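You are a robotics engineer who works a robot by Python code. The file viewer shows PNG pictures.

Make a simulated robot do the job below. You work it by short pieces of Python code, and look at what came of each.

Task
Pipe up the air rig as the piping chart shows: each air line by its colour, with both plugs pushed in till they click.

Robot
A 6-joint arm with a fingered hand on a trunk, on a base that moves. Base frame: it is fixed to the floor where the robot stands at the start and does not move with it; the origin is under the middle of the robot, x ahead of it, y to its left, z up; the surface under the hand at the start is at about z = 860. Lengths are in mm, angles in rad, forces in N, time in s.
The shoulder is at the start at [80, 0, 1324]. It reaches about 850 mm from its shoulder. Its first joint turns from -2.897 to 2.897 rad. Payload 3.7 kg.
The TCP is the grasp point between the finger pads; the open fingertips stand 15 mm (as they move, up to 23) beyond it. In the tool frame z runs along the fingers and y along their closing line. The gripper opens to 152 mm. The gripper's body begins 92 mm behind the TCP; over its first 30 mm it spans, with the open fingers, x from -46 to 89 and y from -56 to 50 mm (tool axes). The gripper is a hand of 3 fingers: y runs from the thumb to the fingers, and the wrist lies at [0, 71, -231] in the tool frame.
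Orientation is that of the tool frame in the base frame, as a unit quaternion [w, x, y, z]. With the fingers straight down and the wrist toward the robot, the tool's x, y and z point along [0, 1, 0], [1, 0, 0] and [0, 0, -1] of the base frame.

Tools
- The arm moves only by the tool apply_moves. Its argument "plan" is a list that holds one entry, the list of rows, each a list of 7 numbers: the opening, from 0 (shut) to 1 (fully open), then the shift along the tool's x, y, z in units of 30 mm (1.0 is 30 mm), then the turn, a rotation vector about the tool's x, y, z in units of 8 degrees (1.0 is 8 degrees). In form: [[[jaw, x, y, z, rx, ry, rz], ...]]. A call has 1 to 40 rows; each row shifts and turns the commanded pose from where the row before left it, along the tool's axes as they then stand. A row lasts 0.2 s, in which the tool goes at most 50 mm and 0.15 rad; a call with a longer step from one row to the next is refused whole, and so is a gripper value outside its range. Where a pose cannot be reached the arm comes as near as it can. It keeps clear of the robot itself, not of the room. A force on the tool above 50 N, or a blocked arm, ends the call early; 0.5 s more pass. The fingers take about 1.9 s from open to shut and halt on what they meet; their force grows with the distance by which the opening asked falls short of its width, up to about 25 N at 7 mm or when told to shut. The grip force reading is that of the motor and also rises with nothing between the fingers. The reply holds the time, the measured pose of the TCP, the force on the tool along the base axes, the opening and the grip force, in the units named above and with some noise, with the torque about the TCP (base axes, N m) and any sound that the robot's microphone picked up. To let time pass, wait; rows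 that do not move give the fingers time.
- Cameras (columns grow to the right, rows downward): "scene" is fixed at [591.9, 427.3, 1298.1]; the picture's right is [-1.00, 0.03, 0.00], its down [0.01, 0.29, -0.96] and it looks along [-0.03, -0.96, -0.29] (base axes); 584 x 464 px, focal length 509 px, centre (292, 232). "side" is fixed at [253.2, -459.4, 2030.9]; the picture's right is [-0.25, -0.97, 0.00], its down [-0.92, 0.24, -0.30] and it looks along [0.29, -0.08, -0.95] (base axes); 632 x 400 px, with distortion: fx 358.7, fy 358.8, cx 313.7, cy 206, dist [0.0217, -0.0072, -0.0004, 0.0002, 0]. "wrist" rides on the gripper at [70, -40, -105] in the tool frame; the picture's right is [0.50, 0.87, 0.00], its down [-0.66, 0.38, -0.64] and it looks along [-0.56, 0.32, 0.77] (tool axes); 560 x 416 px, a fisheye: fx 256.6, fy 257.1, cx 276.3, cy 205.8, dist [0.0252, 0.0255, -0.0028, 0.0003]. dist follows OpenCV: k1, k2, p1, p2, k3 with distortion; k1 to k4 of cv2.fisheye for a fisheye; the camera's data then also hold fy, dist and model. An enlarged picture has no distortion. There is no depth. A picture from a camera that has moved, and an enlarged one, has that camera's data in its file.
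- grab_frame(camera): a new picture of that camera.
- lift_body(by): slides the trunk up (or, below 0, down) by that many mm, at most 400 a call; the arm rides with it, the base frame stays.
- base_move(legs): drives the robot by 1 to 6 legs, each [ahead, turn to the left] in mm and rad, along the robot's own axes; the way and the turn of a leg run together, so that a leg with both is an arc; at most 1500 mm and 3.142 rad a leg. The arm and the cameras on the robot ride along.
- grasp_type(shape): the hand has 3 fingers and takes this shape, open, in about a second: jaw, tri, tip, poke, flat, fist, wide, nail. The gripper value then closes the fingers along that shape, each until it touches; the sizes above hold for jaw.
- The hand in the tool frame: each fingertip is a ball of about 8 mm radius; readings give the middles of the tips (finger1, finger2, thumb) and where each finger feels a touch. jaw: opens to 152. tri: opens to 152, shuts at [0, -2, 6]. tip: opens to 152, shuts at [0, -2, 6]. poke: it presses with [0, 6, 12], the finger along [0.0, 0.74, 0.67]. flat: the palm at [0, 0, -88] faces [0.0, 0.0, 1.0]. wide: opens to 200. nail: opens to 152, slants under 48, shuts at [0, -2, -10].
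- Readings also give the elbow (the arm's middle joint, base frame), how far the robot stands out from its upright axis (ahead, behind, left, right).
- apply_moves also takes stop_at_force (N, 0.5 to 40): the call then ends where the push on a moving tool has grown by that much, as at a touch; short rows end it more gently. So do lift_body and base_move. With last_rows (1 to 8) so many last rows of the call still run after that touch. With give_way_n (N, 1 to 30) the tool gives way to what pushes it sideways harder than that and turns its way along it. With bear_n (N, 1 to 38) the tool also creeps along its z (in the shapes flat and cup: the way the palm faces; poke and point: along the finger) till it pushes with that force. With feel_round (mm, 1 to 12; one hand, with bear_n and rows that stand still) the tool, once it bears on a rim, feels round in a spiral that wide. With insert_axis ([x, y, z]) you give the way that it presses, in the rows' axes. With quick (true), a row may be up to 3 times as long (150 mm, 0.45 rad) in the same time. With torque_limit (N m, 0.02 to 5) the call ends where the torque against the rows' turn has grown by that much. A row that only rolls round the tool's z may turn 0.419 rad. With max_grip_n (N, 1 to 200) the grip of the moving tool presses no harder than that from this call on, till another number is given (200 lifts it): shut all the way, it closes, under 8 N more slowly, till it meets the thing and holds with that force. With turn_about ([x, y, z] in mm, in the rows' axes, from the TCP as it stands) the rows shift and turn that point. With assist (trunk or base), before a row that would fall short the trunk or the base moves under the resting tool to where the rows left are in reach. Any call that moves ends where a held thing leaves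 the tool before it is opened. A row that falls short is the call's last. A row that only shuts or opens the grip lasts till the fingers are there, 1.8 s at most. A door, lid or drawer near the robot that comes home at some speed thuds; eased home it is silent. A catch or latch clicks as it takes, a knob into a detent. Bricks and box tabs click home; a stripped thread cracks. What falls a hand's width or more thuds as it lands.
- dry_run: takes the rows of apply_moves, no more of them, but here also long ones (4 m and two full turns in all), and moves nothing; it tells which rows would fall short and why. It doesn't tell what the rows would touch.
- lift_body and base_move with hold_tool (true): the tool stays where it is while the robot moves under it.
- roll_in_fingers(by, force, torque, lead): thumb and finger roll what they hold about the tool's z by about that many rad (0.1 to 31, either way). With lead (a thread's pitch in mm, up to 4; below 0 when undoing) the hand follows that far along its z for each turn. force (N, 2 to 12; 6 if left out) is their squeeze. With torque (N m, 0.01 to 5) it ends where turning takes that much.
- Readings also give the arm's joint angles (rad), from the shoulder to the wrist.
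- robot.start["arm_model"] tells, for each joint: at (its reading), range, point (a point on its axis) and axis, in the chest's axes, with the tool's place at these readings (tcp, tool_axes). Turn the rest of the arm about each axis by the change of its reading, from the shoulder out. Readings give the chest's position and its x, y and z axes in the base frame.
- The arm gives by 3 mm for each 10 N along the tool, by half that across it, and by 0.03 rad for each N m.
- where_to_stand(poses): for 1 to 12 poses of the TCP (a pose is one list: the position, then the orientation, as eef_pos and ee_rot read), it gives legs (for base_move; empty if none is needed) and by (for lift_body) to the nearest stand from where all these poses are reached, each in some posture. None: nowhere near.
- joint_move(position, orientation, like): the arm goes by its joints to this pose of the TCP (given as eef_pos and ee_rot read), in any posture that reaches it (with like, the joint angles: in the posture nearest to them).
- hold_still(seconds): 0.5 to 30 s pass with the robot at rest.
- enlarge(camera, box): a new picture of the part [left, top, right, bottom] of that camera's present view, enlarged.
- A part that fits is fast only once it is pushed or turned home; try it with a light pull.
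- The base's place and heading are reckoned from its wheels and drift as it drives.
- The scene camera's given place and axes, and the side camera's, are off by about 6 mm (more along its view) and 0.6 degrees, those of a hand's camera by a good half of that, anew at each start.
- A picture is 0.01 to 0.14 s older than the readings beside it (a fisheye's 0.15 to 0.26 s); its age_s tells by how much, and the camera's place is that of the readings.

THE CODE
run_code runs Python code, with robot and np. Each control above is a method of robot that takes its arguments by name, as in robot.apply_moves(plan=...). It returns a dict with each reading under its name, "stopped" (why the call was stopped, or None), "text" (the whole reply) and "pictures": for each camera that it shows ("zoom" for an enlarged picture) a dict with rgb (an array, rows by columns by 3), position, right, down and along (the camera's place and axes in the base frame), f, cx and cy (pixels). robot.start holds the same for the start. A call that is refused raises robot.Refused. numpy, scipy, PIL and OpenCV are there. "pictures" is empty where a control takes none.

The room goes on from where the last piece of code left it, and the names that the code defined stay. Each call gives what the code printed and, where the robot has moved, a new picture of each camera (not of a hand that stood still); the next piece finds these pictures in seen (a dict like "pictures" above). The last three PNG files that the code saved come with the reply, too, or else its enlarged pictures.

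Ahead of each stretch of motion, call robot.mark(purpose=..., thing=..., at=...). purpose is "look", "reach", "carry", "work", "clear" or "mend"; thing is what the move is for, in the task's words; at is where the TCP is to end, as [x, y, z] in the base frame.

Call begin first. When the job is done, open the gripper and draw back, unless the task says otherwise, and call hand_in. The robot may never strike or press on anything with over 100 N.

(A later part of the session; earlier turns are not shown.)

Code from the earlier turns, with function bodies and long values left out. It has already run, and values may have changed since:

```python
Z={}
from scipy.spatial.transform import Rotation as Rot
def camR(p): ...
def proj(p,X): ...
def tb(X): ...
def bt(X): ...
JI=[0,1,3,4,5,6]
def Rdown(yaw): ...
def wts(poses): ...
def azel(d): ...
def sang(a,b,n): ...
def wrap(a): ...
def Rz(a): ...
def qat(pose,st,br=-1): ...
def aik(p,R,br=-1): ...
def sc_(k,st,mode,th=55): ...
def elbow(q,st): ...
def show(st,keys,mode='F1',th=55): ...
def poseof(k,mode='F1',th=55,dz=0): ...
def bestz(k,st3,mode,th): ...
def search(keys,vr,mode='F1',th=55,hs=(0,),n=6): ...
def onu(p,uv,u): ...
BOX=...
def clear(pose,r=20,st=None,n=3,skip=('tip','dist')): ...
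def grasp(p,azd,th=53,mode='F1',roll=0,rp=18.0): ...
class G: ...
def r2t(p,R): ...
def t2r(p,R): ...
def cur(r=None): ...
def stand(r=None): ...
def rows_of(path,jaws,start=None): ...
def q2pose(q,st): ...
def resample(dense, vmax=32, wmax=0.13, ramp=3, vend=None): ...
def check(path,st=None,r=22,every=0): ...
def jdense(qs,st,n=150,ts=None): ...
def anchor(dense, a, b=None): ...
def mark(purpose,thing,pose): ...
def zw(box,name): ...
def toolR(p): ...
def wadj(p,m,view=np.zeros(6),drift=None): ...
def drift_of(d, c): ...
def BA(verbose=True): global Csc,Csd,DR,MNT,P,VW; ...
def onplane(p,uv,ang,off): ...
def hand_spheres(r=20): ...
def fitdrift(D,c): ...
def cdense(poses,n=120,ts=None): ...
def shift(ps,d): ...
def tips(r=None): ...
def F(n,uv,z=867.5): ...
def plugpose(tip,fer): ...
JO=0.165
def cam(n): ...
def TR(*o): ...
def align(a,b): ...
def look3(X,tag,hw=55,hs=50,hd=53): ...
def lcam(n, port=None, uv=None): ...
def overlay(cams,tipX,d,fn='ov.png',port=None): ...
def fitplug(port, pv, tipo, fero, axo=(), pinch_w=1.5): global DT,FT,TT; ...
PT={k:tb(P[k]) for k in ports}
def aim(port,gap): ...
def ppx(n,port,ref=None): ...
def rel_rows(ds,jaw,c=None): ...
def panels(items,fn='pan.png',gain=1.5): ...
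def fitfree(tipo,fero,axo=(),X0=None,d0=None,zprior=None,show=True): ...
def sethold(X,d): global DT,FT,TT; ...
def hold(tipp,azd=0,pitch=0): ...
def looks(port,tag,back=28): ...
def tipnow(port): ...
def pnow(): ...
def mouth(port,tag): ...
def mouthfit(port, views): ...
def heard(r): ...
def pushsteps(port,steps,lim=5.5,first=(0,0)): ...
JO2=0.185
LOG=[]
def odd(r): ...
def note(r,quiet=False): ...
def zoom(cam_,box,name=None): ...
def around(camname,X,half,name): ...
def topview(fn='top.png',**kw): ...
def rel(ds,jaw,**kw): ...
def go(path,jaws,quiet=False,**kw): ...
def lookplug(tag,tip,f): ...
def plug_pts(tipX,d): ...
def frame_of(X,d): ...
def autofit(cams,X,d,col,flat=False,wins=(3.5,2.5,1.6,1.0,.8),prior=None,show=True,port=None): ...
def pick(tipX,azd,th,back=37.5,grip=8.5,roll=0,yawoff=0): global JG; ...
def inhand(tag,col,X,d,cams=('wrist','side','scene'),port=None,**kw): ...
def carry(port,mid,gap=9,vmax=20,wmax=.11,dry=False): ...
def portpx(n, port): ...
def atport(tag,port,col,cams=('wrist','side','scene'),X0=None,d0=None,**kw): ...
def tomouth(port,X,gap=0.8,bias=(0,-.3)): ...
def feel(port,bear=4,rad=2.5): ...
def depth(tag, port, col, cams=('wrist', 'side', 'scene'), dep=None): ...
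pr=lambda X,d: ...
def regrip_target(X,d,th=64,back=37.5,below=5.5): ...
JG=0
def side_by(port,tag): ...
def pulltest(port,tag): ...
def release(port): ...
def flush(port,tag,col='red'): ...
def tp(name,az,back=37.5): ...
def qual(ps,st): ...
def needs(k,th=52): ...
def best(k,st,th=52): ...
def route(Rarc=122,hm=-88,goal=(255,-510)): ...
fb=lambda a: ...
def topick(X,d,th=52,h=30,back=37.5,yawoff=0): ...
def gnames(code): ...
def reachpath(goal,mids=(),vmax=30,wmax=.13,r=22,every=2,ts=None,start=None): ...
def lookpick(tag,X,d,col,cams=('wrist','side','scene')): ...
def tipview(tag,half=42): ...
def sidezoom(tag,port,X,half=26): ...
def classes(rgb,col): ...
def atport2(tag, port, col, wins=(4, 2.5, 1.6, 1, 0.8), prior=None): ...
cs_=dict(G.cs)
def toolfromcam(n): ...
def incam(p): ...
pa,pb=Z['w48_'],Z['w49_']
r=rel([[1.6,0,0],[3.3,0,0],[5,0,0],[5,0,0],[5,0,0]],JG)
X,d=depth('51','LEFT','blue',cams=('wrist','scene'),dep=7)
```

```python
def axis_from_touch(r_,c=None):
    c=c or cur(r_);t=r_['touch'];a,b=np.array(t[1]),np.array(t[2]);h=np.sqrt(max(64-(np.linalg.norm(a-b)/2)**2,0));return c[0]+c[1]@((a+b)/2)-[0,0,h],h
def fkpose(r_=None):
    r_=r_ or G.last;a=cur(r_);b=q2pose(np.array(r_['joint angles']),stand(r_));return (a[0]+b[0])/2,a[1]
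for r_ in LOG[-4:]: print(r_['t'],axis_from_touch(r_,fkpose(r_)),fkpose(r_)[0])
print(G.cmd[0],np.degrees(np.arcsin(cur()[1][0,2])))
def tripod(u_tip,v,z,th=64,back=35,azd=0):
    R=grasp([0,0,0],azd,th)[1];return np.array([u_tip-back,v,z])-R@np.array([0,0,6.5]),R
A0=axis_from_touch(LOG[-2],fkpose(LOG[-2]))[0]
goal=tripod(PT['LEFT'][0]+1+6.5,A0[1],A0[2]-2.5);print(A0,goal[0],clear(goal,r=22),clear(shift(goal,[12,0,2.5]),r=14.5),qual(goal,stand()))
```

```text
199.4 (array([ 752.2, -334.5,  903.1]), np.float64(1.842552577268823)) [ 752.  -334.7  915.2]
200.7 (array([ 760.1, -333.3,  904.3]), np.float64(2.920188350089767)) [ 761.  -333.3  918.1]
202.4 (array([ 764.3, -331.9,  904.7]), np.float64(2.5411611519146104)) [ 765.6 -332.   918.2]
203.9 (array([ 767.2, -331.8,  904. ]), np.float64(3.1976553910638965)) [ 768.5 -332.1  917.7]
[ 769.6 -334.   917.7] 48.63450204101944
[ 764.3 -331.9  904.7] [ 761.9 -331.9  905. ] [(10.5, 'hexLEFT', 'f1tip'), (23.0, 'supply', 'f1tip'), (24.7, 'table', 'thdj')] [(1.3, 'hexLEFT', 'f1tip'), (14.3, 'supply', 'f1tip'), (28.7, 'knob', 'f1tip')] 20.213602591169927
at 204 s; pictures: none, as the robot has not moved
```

```python
def toTripod(port,goal):
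    Fu=-tb(G.last.get('mean force',G.last['force']))[0];c=fkpose();G.cmd=shift(c,[max(Fu,0)*.55,0,0])
    mark('work',G.thing+' plug into '+port,shift(goal,[13,0,2.5]))
    a=shift(G.cmd,[-max(Fu,0)*.55,0,0])
    path=[a]+resample(cdense([a,goal]),vmax=6,wmax=.085,ramp=1)+[goal]
    r=go(path,JO2);print('err',fkpose()[0]-goal[0]);return r
def tripview(tag,port,col,dep):
    around('wrist',PT[port]+[-22,0,0],70,'w%s_'%tag);around('scene',PT[port]+[-22,0,0],49,'sc_'+tag);around('side',PT[port]+[-22,0,0],30,'sd_'+tag)
    cs={}
    for n,s in (('w%s_'%tag,G.wshift),('sc_'+tag,G.fshift['scene']),('sd_'+tag,G.fshift['side'])): p=dict(cam(n));p['position']=p['position']+s;cs[n]=p
    pr=lambda X,d:np.tile((X-d*(X[0]-PT[port][0])/d[0]-PT[port])[1:]/.3,4)
    return autofit(cs,PT[port]+[dep,0,.5],np.array([np.cos(.1),0,np.sin(.1)]),col,port=port,prior=pr,wins=(4,2.5,1.6,1,.8))
r=toTripod('LEFT',goal)
X,d=tripview('52','LEFT','blue',6.5);print(tips())
```

```text
t 205.6 tcp [ 762.3 -331.9  905.1] F [-0.3  0.1 -1.1] w 28.1 gf 0.0 q [-29.  -5. 105.  18. -52.  63.] touch None
err [ 0.5  0.  -0.1]
fit tip [ 800.2 -337.2  905.3] rel [4.9 0.1 0.3] yaw,pitch [-1.1  6.7] n [('w52_', 45), ('sc_52', 52), ('sd_52', 12)] med 0.33
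[[ 775.7 -331.5  921.1]
 [ 762.9 -350.6  892.3]
 [ 763.3 -313.2  893.1]]
at 206 s; pictures: scene, wrist, side, ov.png
```

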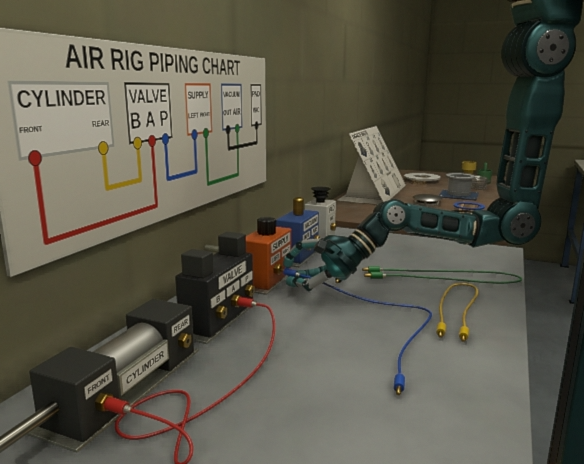

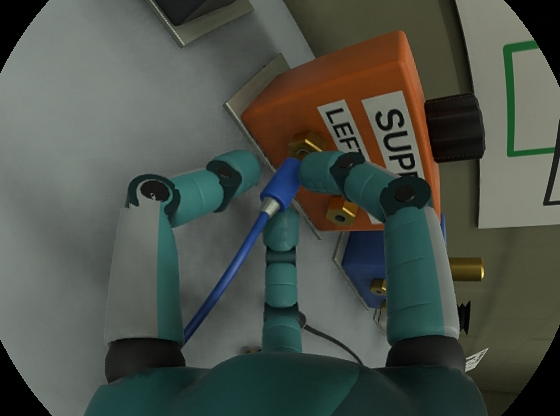

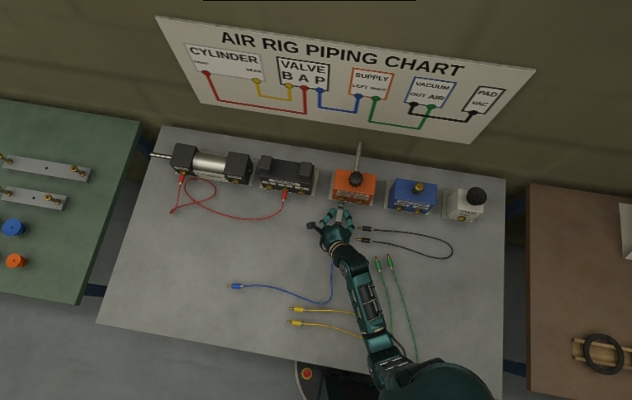

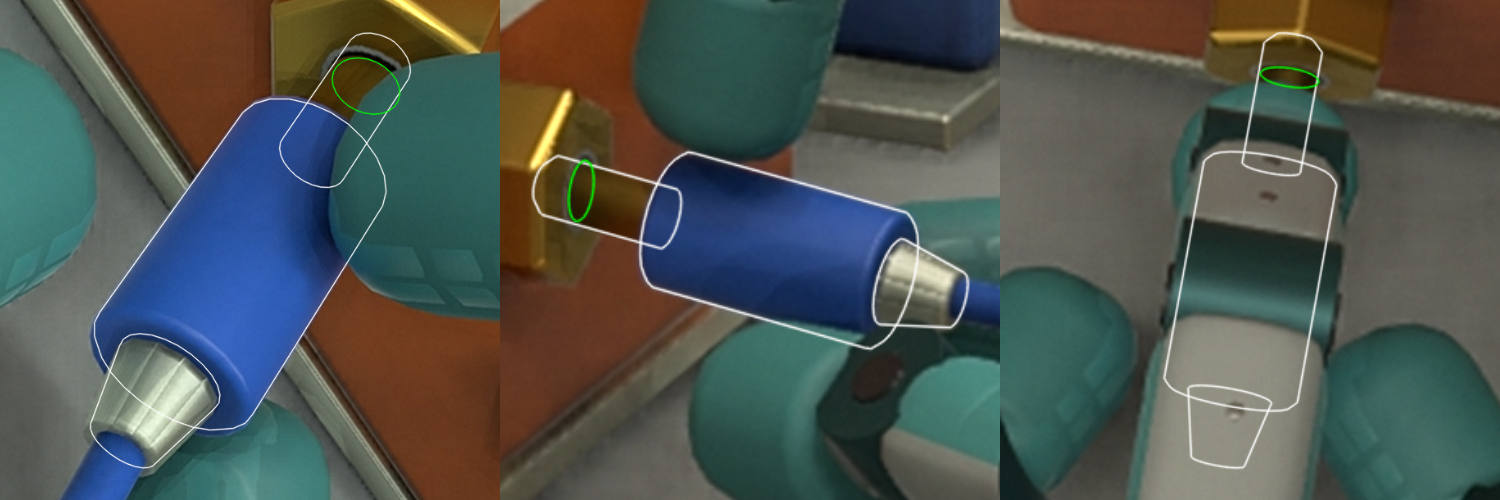

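```python
def firm(d0=(0,0,0)):
    global JG
    JG=0;r=rel([list(d0),list(d0),list(d0)],0,max_grip_n=19);print(r['fingertips']);return r
r=firm((-1,-.7,0))
c=fkpose();print(c[0]+c[1]@np.mean([t for t in r['touch'] if t],axis=0))
```

```text
t 206.7 tcp [ 761.  -331.6  906.8] F [-0.1  0.1  0.4] w 16.1 gf 14.0 q [-29.  -5. 105.  18. -52.  63.] touch [[9.9, 6.6, 11.7], [-8.4, 3.3, 3.7], [-0.9, -7.7, 4.7]]
[[12.5, 7.5, 5.4], [-13.3, 6.9, 5.0], [0.9, -14.2, 4.7]]
[ 767.8 -332.4  904.2]
at 207 s; pictures: scene, wrist, side
```

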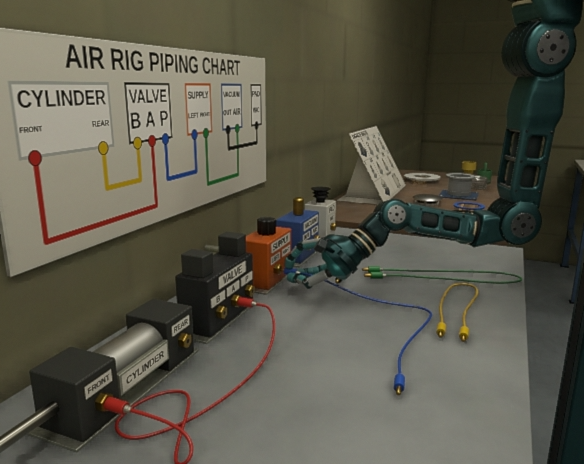

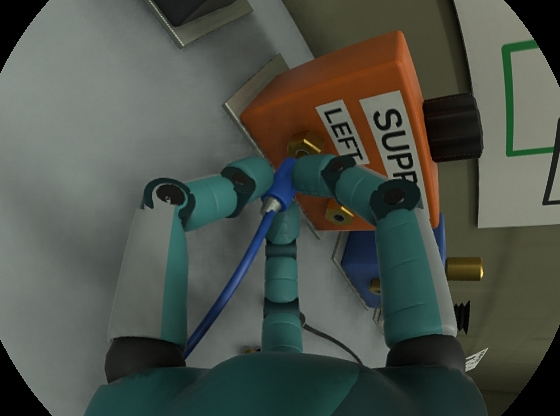

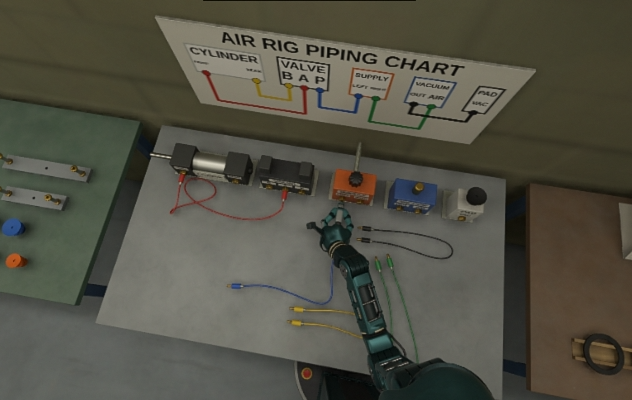

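```python
def pushhome(dist,dz=1.2,dv=0,lim=20,step=2.4):
    k=int(np.ceil(dist/step));ds=[[dist*(i+1)/k,dv*min(1,(i+1)/2),dz*min(1,(i+1)/2)] for i in range(k)];ds+=[ds[-1]]*2
    r=rel(ds,0,stop_at_force=lim);print('heard',r.get('heard'),r['fingertips']);return r
r=pushhome(21.5)
X,d=tripview('53','LEFT','blue',15)
```

```text
t 209.2 tcp [ 771.  -332.6  907.6] F [-15.9  -0.3   4.4] w 17.6 gf 18.9 q [-28.  -3. 104.  19. -53.  61.] touch [[7.9, 6.4, 10.0], [-7.9, 4.6, 3.8], [-1.1, -8.3, 3.6]]
heard None [[11.9, 7.0, 3.5], [-11.5, 7.5, 4.1], [0.0, -12.8, 3.7]]
fit tip [ 807.4 -338.5  903.2] rel [12.1 -1.1 -1.9] yaw,pitch [-5.1 -8.8] n [('w53_', 18), ('sc_53', 5)] med 0.41
at 209 s; pictures: scene, wrist, side, ov.png
```

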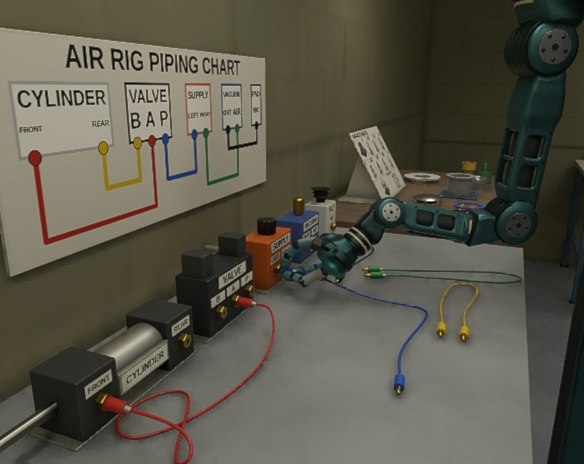

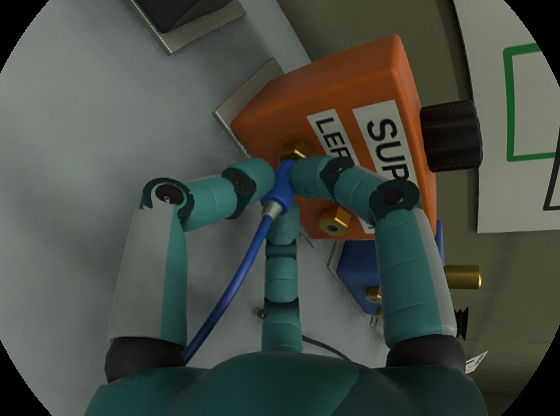

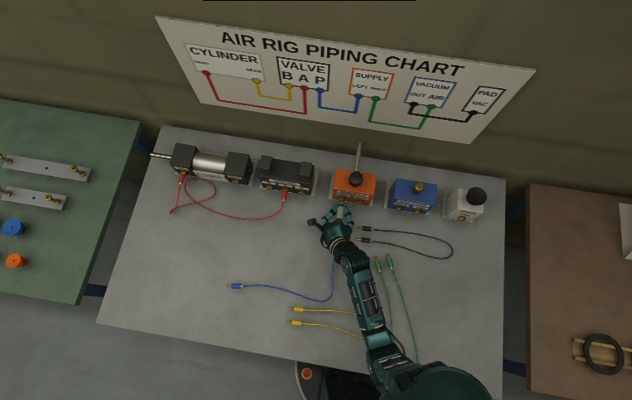

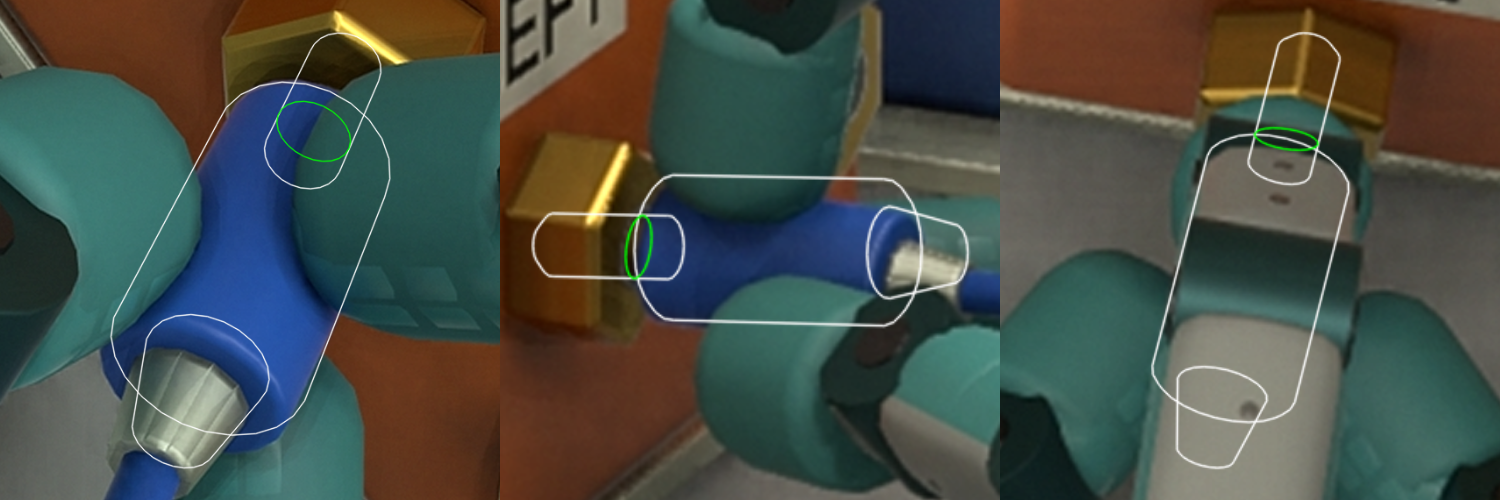

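```python
r=rel([[1.4,0,.5],[2.8,0,.8],[4.2,0,.8],[4.2,0,.8],[4.2,0,.8]],0);print('heard',r.get('heard'),r['fingertips'])
flush('LEFT','54')
```

```text
t 210.3 tcp [ 776.8 -333.1  909.1] F [-17.   -0.9   3.1] w 17.6 gf 19.1 q [-27.  -2. 103.  20. -53.  61.] touch [[7.8, 5.8, 10.3], [-7.4, 4.9, 4.4], [-0.5, -8.5, 4.3]]
  >> ['heard: snap']
heard snap [[11.9, 7.0, 3.5], [-12.8, 6.8, 4.9], [0.0, -12.8, 3.7]]
at 210 s; pictures: scene, wrist, side, ov.png
```

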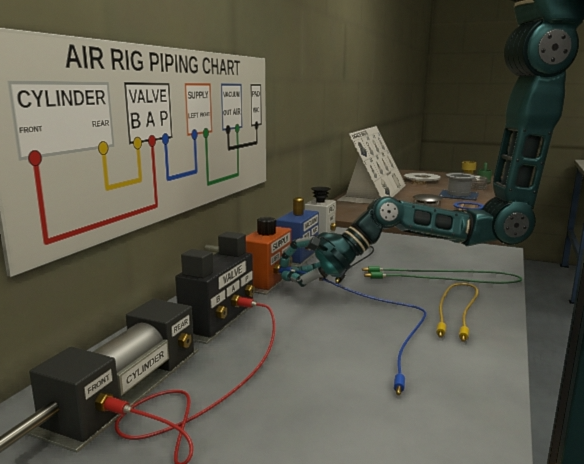

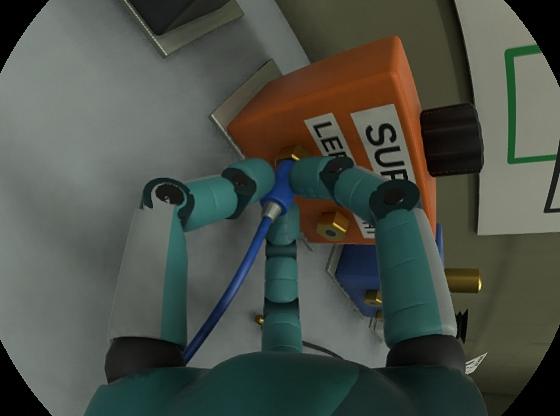

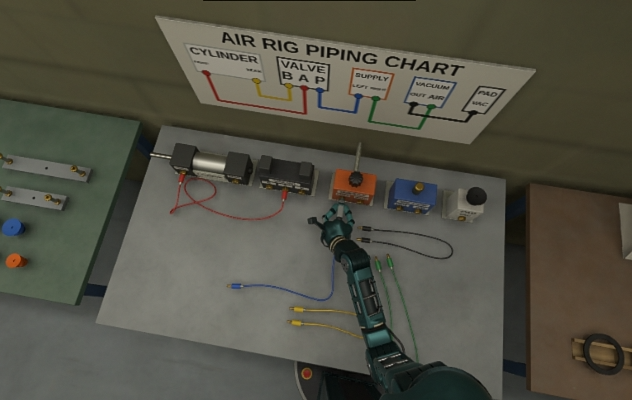

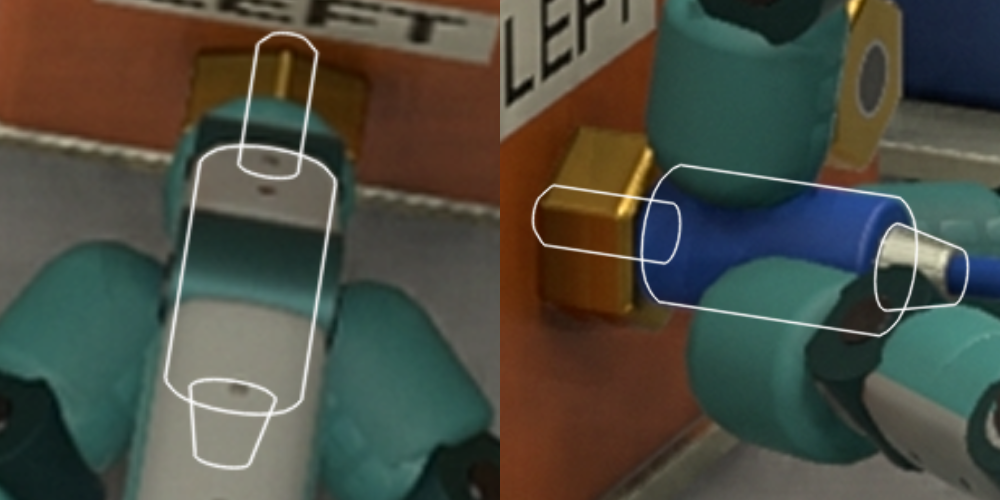

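```python
Fp=pulltest('LEFT','55');print(cur()[0]);flush('LEFT','55')
topview(u0=250)
```

```text
t 211.4 tcp [ 774.7 -333.4  908.1] F [ 5.5  0.2 -0.2] w 17.1 gf 19.4 q [-28.  -3. 104.  19. -53.  61.] touch [[7.5, 5.4, 8.8], [-7.3, 4.0, 4.7], [-0.7, -8.3, 3.6]]
pull 5.5
[ 774.7 -333.4  908.1]
at 211 s; pictures: scene, wrist, side, ov.png, top.png
```

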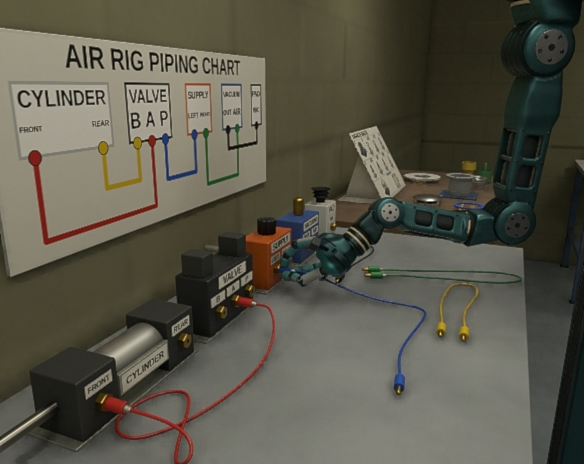

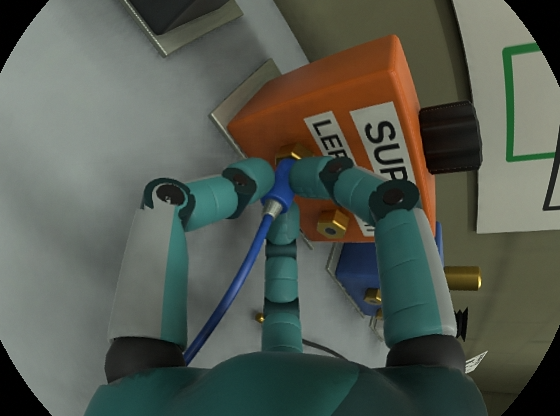

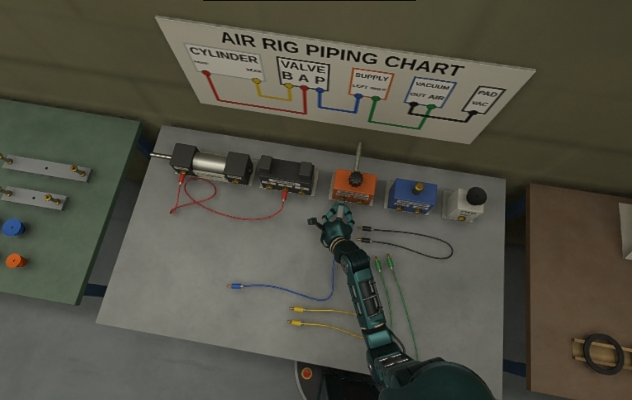

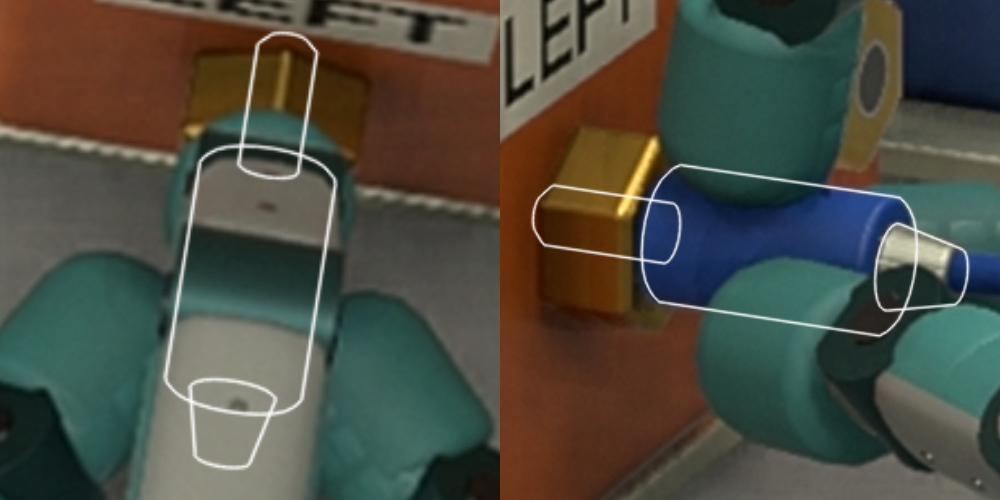

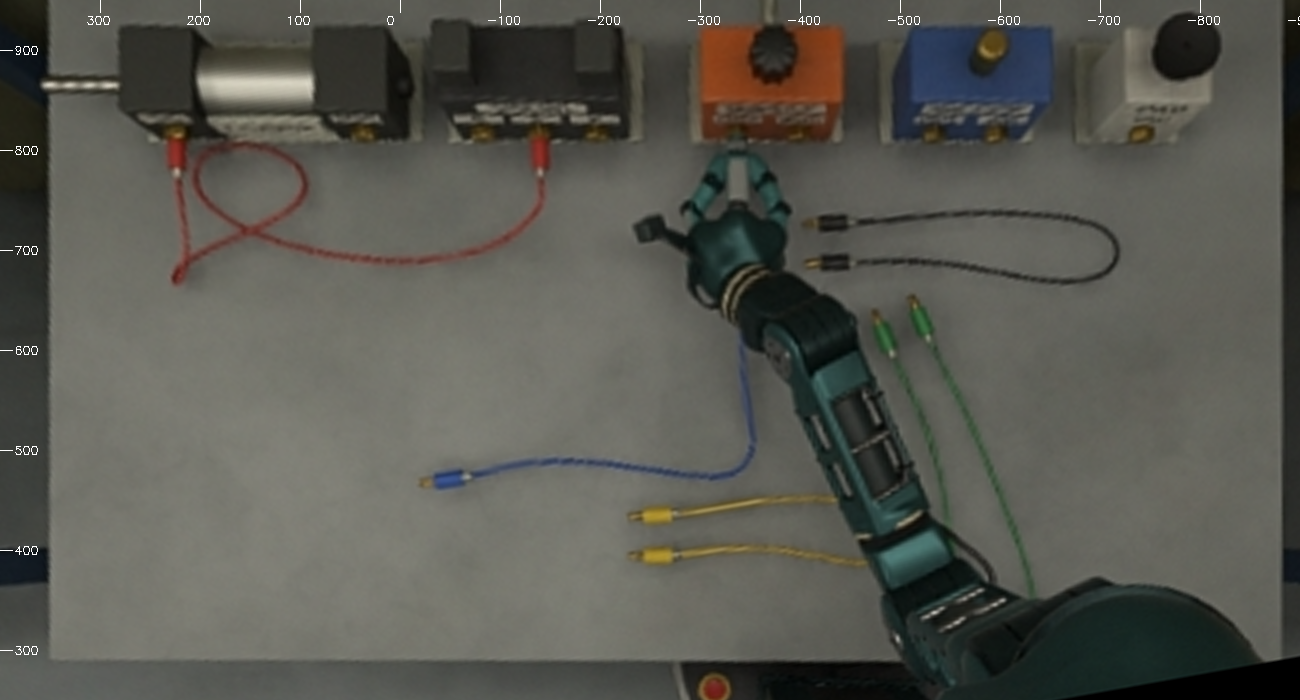

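```python
def locate(tag,X,az,col,cams=('side','scene'),wins=(7,5,3.5,2.5,1.6,1,.8)):
    d=fb(az);X=np.array(X,float);cs={}
    for c_,pre,half in (('side','sd_%s',40),('scene','sc_%s',49)):
        if c_ in cams: n=pre%tag;around(c_,X-26*d,half,n);cs[n]=cam(n)
    return autofit(cs,X,d,col,flat=True,wins=wins,prior=(lambda X,d:np.full(20,(X[2]-867.3)/.05)) if len(cs)==1 else None)
Xb2,db2=locate('56',[467,-20,867.5],97,'blue')
st=stand()
for z in (1369,1400,1420,1440,1460): 
    g=topick(Xb2,db2);print(z,[ (round(qual(p,st[:3]+(z,))),None if qat(p,st[:3]+(z,)) is None else np.degrees(qat(p,st[:3]+(z,))[JI]).round(0).tolist()) for p in (g,shift(g,[0,0,-30]))],[round(qual(p,st[:3]+(z,))) for p in needs('P')])
```

```text
fit tip [465.5 -21.8 868. ]  yaw,pitch [98.5  0. ] n [('sd_56', 80), ('sc_56', 35)] med 0.27
1369 [(9, [-56.0, 14.0, 90.0, 45.0, -106.0, 12.0]), (13, [-56.0, 14.0, 84.0, 44.0, -102.0, 7.0])] [36, 32]
1400 [(14, [-56.0, 14.0, 84.0, 44.0, -101.0, 7.0]), (18, [-56.0, 14.0, 77.0, 43.0, -97.0, 3.0])] [36, 25]
1420 [(17, [-56.0, 14.0, 79.0, 44.0, -98.0, 4.0]), (22, [-56.0, 15.0, 72.0, 43.0, -93.0, -1.0])] [36, 21]
1440 [(20, [-56.0, 15.0, 74.0, 43.0, -95.0, 1.0]), (25, [-56.0, 16.0, 66.0, 43.0, -90.0, -4.0])] [36, 16]
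1460 [(23, [-56.0, 15.0, 69.0, 43.0, -92.0, -2.0]), (29, [-56.0, 17.0, 59.0, 43.0, -86.0, -8.0])] [32, 11]
at 211 s; pictures: ov.png
```

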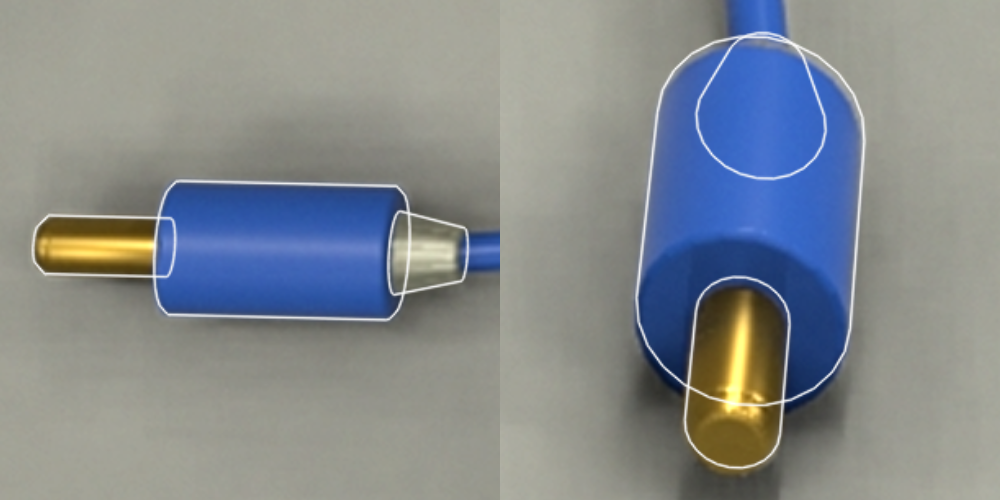

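```python
def leave(port,mids,goal,nextthing,jend=None,vmax=28,wmax=.13,dry=False,out=([-22,0,12],[-58,0,55])):
    c=fkpose();Fp=max(tb(G.last.get('mean force',G.last['force']))[0],0)
    via=[c]+[shift(c,o_) for o_ in out]+list(mids)+[goal]
    path=resample(cdense(via),vmax=vmax,wmax=wmax)+[goal]
    ok=check(path,r=22,every=2 if dry else 0)
    if dry or not ok: return path
    k=next(i for i,p in enumerate(path) if np.linalg.norm(p[0]-c[0])>70)
    mark('clear',G.thing+' plug in '+port,path[k]);rel([[Fp*.55,0,0]]*2,JO2)
    G.cmd=c;mark('reach',nextthing,shift(goal,[0,0,-30]))
    nr=len(path);jw=[JO2]*nr if jend is None else [JO2]*(k+1)+[jend-.03]*((nr-k-1)//2)+[jend]*(nr-k-1-(nr-k-1)//2)
    r=go(path,jw);print('err',fkpose()[0]-goal[0]);return r
goal=topick(Xb2+[-1.5,1,0],db2)
path=leave('LEFT',[grasp([590,-175,950],52,57)],goal,'blue air line plug',dry=True)
```

```text
rows 21 qmin [ -56.  -13.   90.   12. -106.   12.] qmax [-28.  14. 127.  46. -53.  72.] max dq 6.3 margin 8.9 clear (8.1, 'hexLEFT', 'f1tip') 0
   0 [ 767.4 -333.4  911.1] [-28.  -4. 106.  18. -53.  62.] (8.1, 'hexLEFT', 'f1tip')
   2 [ 739.7 -333.4  937. ] [-31.  -8. 115.  15. -58.  68.] (45.2, 'supply', 'f1tip')
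   4 [ 700.1 -326.7  963.1] [-36. -12. 125.  12. -63.  72.] (82.9, 'table', 'f2dj')
   6 [ 665.1 -285.6  962.7] [-38. -13. 127.  21. -69.  62.] (83.0, 'table', 'thdj')
   8 [ 636.8 -241.6  962.2] [-39. -11. 127.  30. -77.  52.] (83.3, 'table', 'thdj')
   10 [ 608.6 -198.8  961.4] [-40.  -7. 124.  37. -86.  45.] (83.4, 'table', 'thdj')
   12 [ 574.6 -158.6  959.2] [-43.  -2. 120.  42. -94.  38.] (81.9, 'table', 'f2dj')
   14 [ 538.  -120.8  947.5] [ -47.    3.  112.   45. -100.   30.] (70.9, 'table', 'f2dj')
   16 [501.3 -85.7 928.5] [ -52.    9.  102.   46. -104.   21.] (52.5, 'table', 'f2dj')
   18 [474.9 -62.3 912.6] [ -55.   13.   92.   45. -106.   14.] (37.1, 'table', 'f2dj')
   20 [469.6 -57.7 909.3] [ -56.   14.   90.   45. -106.   12.] (33.9, 'table', 'thdj')
at 211 s; pictures: none, as the robot has not moved
```

```python
def letgo(port,out=([-22,0,12],[-58,0,55])):
    c=fkpose();Fp=max(tb(G.last.get('mean force',G.last['force']))[0],0);end=shift(c,out[-1])
    mark('clear',G.thing+' plug in '+port,end);G.cmd=shift(c,[-Fp*.55,0,0])
    path=[c,c]+resample(cdense([c]+[shift(c,o_) for o_ in out]),vmax=24,ramp=1.5)
    return go(path,JO2)
def reach(goal,mids,thing,jend=None,vmax=30,wmax=.13,dry=False,h=30):
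    c=G.cmd or fkpose();path=resample(cdense([c]+list(mids)+[goal]),vmax=vmax,wmax=wmax,ramp=2)+[goal]
    ok=check(path,r=22,every=2 if dry else 0)
    if dry or not ok: return path
    G.thing=thing;mark('reach',thing+' plug',shift(goal,[0,0,-h]));nr=len(path)
    jw=[JO2]*nr if jend is None else [jend-.03]*(nr//2)+[jend]*(nr-nr//2)
    G.cmd=c;r=go(path,jw);print('err',fkpose()[0]-goal[0]);return r
letgo('LEFT');flush('LEFT','57');import shutil;shutil.copy('ov.png','fl.png')
r=reach(goal,[grasp([590,-175,950],52,57)],'blue air line')
o=lookpick('58',Xb2,db2,'blue')
```

```text
t 213.3 tcp [ 714.9 -335.   963.5] F [ 0.4 -0.  -0.4] w 28.8 gf 0.1 q [-34. -10. 123.  12. -63.  72.] touch None
rows 16 qmin [ -56.  -11.   90.   14. -106.   12.] qmax [-35.  15. 125.  46. -64.  70.] max dq 6.3 margin 9.1 clear (33.9, 'table', 'thdj') 14
t 216.7 tcp [465.8 -58.3 909.4] F [-1.2 -0.3  0. ] w 28.8 gf 0.1 q [ -56.   14.   91.   45. -106.   12.] touch None
err [-3.  -1.1 -0. ]
fixed: fit tip [465.4 -20.7 868. ]  yaw,pitch [98.6  0. ] n [('sd_58', 2), ('sc_58', 50)] med 0.3
wrist: fit tip [461.9 -19.4 868. ]  yaw,pitch [99.3 -0. ] n [('w58_', 58)] med 0.12
[[462.8 -39.8 923.4]
 [484.7 -57.8 896.9]
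 [447.5 -63.2 896.7]]
at 217 s; pictures: scene, wrist, side, fl.png, ov.png
```

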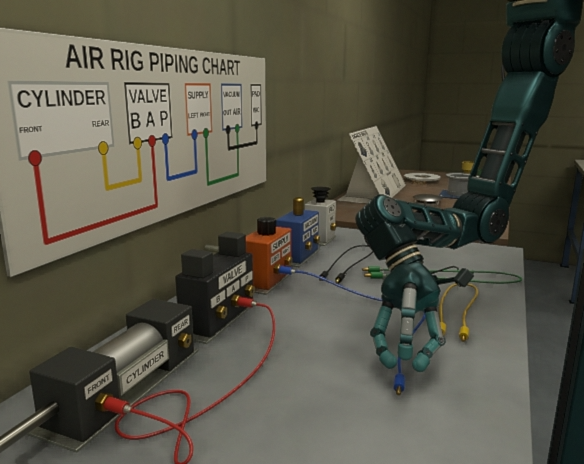

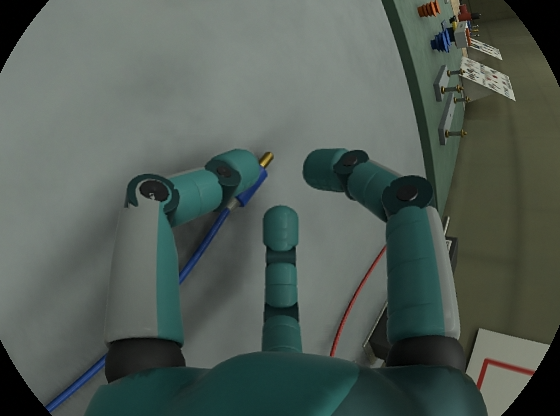

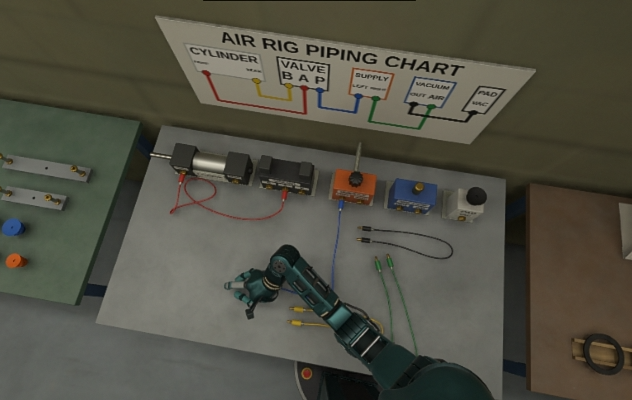

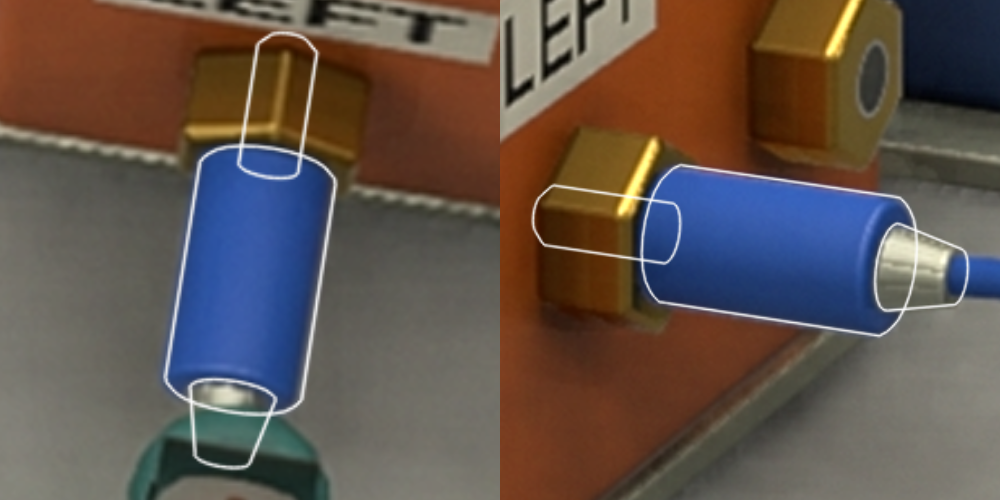

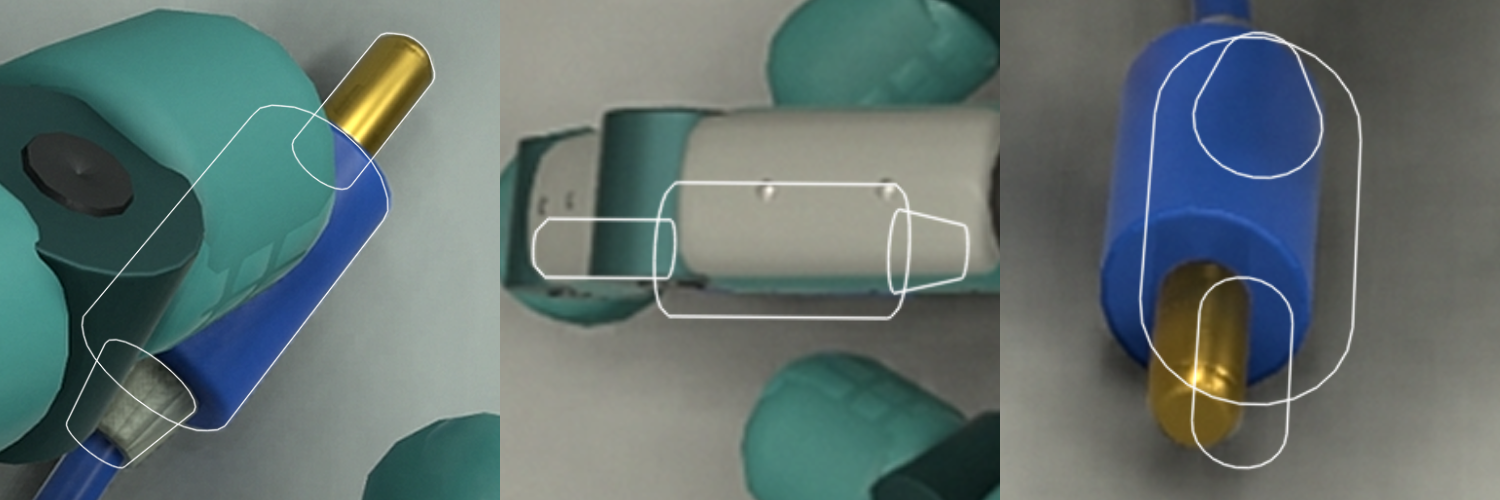

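```python
tipview('58')
p=cam('sc_58t');Xf,df=o['f'];print('plug at pinch',proj(p,bt(Xf-37*df))[0]*1.5,'raised 29',proj(p,bt(Xf-37*df+[0,0,29]))[0]*1.5,[proj(p,bt(t))[0]*1.5 for t in tips()])
```

```text
plug at pinch [398.9 532.6] raised 29 [409.7 381.1] [array([448.9, 298.5]), array([329.7, 363.1]), array([556.7, 394.2])]
at 217 s; pictures: tips.png
```

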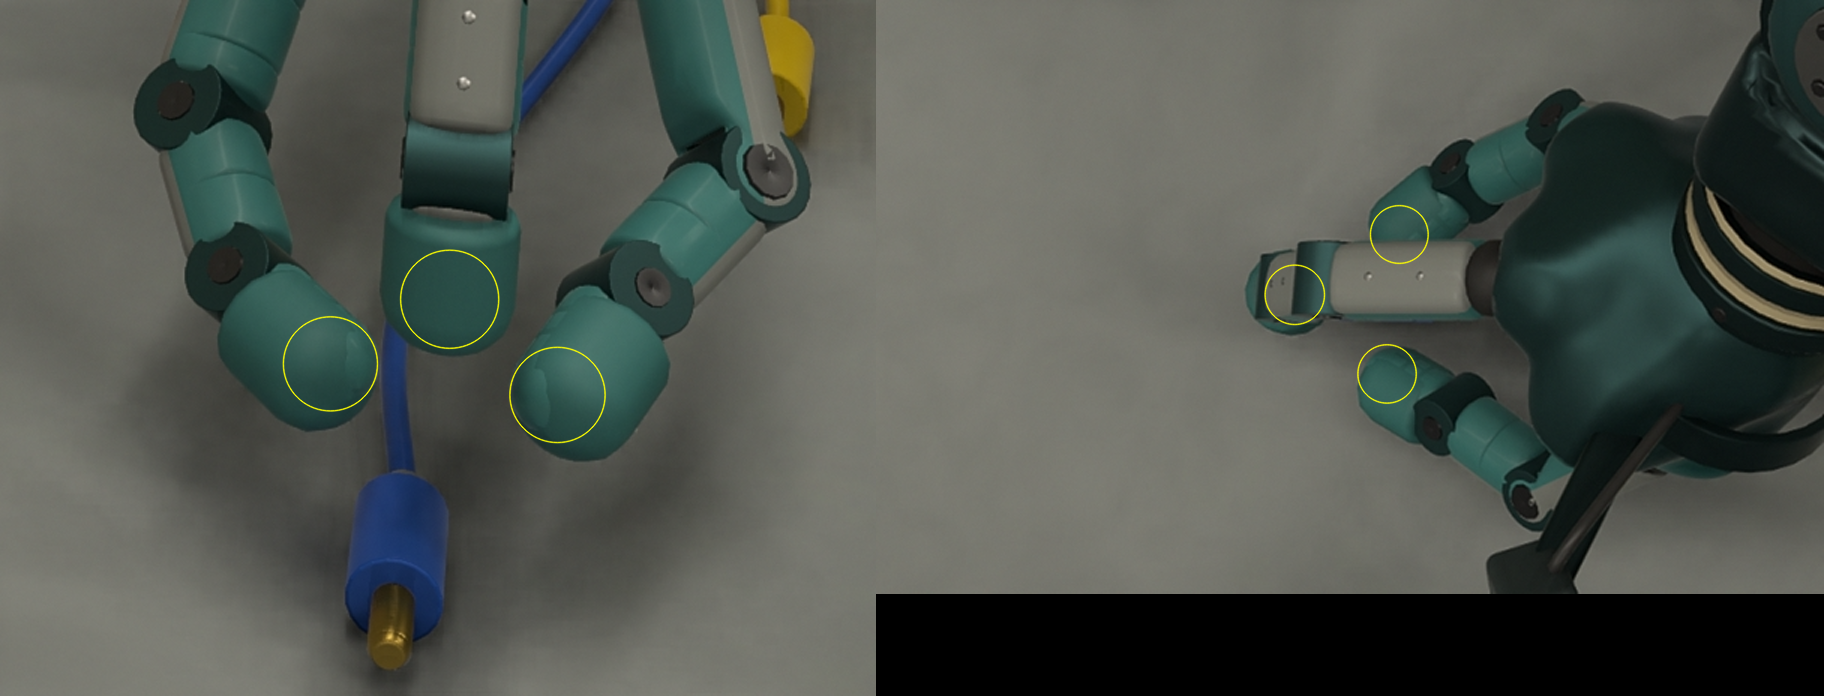

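```python
def pick(tipX,azd,th,back=37,grip=8.5,roll=0,yawoff=0,jo=None):
    global JG
    jo=JO if jo is None else jo
    f=fb(azd);pin=np.r_[(tipX-f*back)[:2],869.3]
    GP=grasp(pin,azd+yawoff,th,rp=16,roll=roll);G.cmd=None;h=cur()[0][2]-GP[0][2]
    ds=[x for x in (22,17,12.5,8.5,5.5,3.3,1.8,.6,-.6) if x<h-2.5];c=cur();pth=[shift(GP,[0,0,x]) for x in ds]
    pth[0]=(np.r_[(c[0][:2]*.35+pth[0][0][:2]*.65),pth[0][0][2]],pth[0][1])
    r=go(pth,jo,stop_at_force=3,quiet=True);print('down',tips().round(1).tolist(),'pin',pin,r.get('touch'),r['grip_width'],r['grip_force'])
    if tips()[1:,2].mean()>871.8: print('stopped high');return None
    dz=2.4+(jo-JO)*152*.56/2*np.sin(np.radians(th))
    r=rel([[0,0,-dz*.5],[0,0,-dz*.92],[0,0,-dz]],0.108,max_grip_n=grip)
    JG=0;r=rel([[0,0,0]]*2,JG);print(r['fingertips'],tips().round(1).tolist())
    return pin,f
Xp=np.array([465.1,-20.5,868]);res_=pick(Xp,98.9,52,jo=JO2)
if res_:
    pin,f=res_;X,d=inhand('59','blue',Xp,f,cams=('wrist','scene'),flat=True)
```

```text
>> ["stopped in row 9: the force on the tool changed by as much as was asked; the commanded pose now lies on the row's line, as far along as the tool got"]
down [[470.2, -38.0, 895.9], [492.1, -56.2, 869.5], [454.9, -61.6, 869.3]] pin [470.8 -57.1 869.3] [None, None, [-3.8, -23.0, 16.5]] 27.8 0.2
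t 220.3 tcp [472.5 -57.5 878.7] F [-0.5 -0.6  1.2] w 18.5 gf 3.5 q [ -56.   15.   83.   44. -102.    7.] touch [None, [-10.9, 2.7, 6.1], [-4.1, -13.0, 6.8]]
t 220.8 tcp [472.6 -57.6 879. ] F [-0.1 -0.2  1.4] w 18.1 gf 3.9 q [ -56.   15.   83.   44. -102.    7.] touch [None, [-11.7, 3.1, 6.0], [-3.7, -11.9, 7.8]]
[[11.2, 6.3, 4.0], [-14.8, 8.6, 5.7], [-0.7, -16.4, 6.0]] [[470.7, -46.7, 886.7], [487.4, -56.1, 868.8], [459.1, -60.5, 868.3]]
fit tip [466.7 -18.6 868. ]  yaw,pitch [98.3 -0. ] n [('w59_', 44), ('sc_59', 18)] med 0.28
theta eff 52.1 pinch behind tip 40.2 pinch off axis [0.7 0.1 0.5]
at 221 s; pictures: scene, wrist, side, ov.png
```

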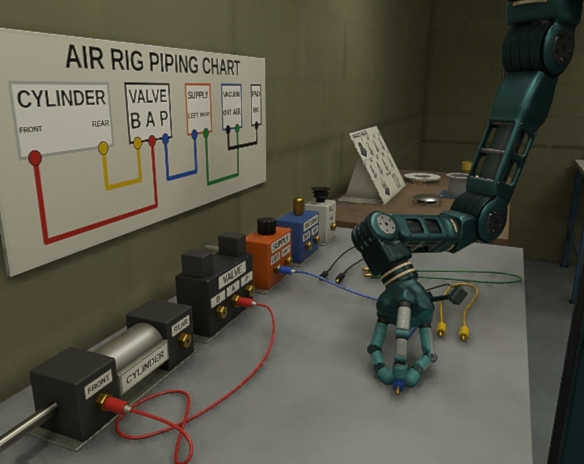

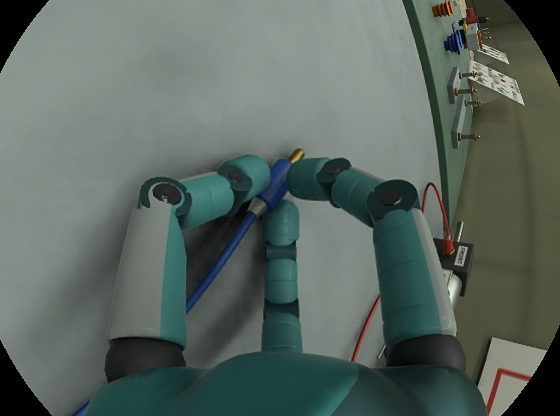

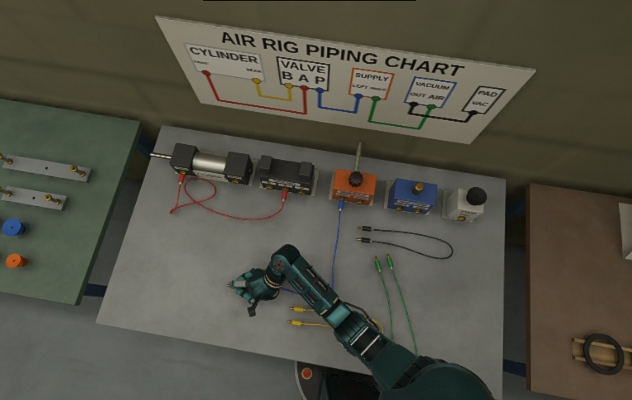

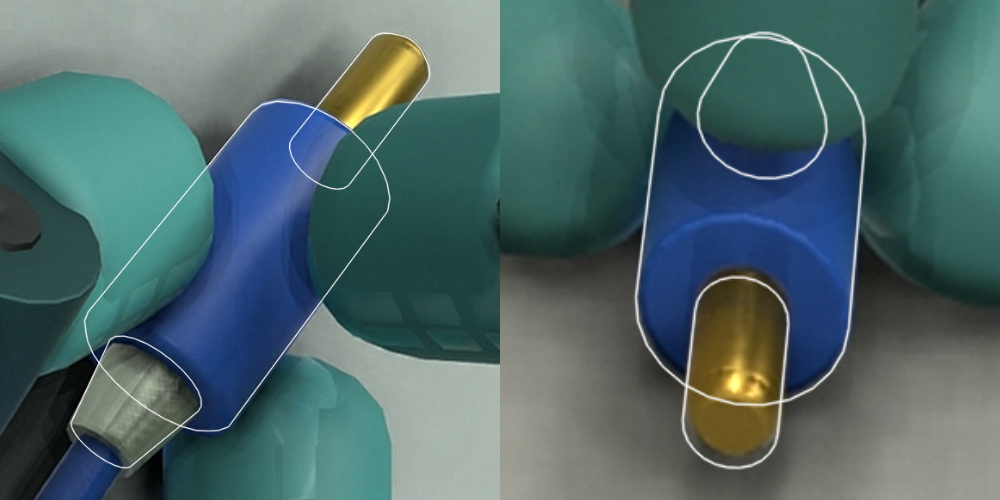

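```python
def seated(k):
    v=PT[k][1];BOX['plug'+k]=(765,795,v-8,v+8,897,913);BOX['fer'+k]=(745,765,v-4,v+4,899,909);BOX['hose'+k]=(715,745,v-4,v+4,880,905)
for k_ in ('FRONT','A','LEFT'): seated(k_)
for g in (hold(PT['P']+[-9,0,0]),hold(PT['P']+[7,0,0])): print(clear(g,r=15,n=4))
g=tripod(802,PT['P'][1],902.5);print(clear(g,r=22,n=4),clear(shift(g,[14,0,2]),r=15,n=4),clear(shift(g,[14,0,2]),r=22,n=4))
mid=[hold([535,-45,912],80),hold([625,-125,932],45),hold([715,-190,922],12)]
path=carry('P',mid,dry=True)
```

```text
[(12.5, 'hoseA', 'thmid'), (21.7, 'ferA', 'thdj'), (26.8, 'hexP', 'f1tip'), (30.8, 'plugA', 'thdist')]
[(10.6, 'hoseA', 'thkn'), (11.2, 'hexP', 'f1tip'), (14.4, 'ferA', 'thdj'), (21.1, 'plugA', 'thdist')]
[(-2.8, 'hoseA', 'thkn'), (9.9, 'ferA', 'thdj'), (11.3, 'hexP', 'f1tip'), (17.0, 'plugA', 'thdist')] [(-3.8, 'hoseA', 'thkn'), (-0.1, 'hexP', 'f1tip'), (7.4, 'ferA', 'thmid'), (12.1, 'plugA', 'thdj')] [(-7.5, 'hoseA', 'thkn'), (0.1, 'hexP', 'f1tip'), (4.3, 'ferA', 'thmid'), (9.0, 'plugA', 'thdj')]
rows 24 qmin [ -56.   -1.   84.    6. -105.    8.] qmax [-46.  15. 117.  45. -65.  89.] max dq 5.4 margin 10.3 clear (11.1, 'table', 'thdj') 0
   0 [472.6 -57.6 884.5] [ -56.   15.   84.   44. -103.    8.] (11.1, 'table', 'thdj')
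   3 [499.9 -69.3 913.5] [ -53.   13.   94.   45. -104.   17.] (40.1, 'table', 'thdj')
   6 [545.5 -98.2 929.6] [-49.   8. 104.  43. -98.  30.] (56.2, 'table', 'f2dj')
   9 [ 579.3 -136.5  941.1] [-48.   2. 114.  38. -91.  45.] (67.7, 'table', 'f2dj')
   12 [ 616.8 -168.2  942. ] [-48.  -1. 117.  29. -83.  59.] (68.6, 'table', 'thdj')
   15 [ 659.5 -194.1  935.9] [-50.   1. 114.  17. -74.  75.] (61.4, 'hoseA', 'f1tip')
   18 [ 714.3 -202.   920.9] [-49.   7. 103.   7. -67.  89.] (25.6, 'hoseA', 'thdist')
   21 [ 746.8 -202.5  915.9] [-46.  11.  97.   8. -65.  87.] (12.5, 'hoseA', 'thmid')
at 221 s; pictures: none, as the robot has not moved
```

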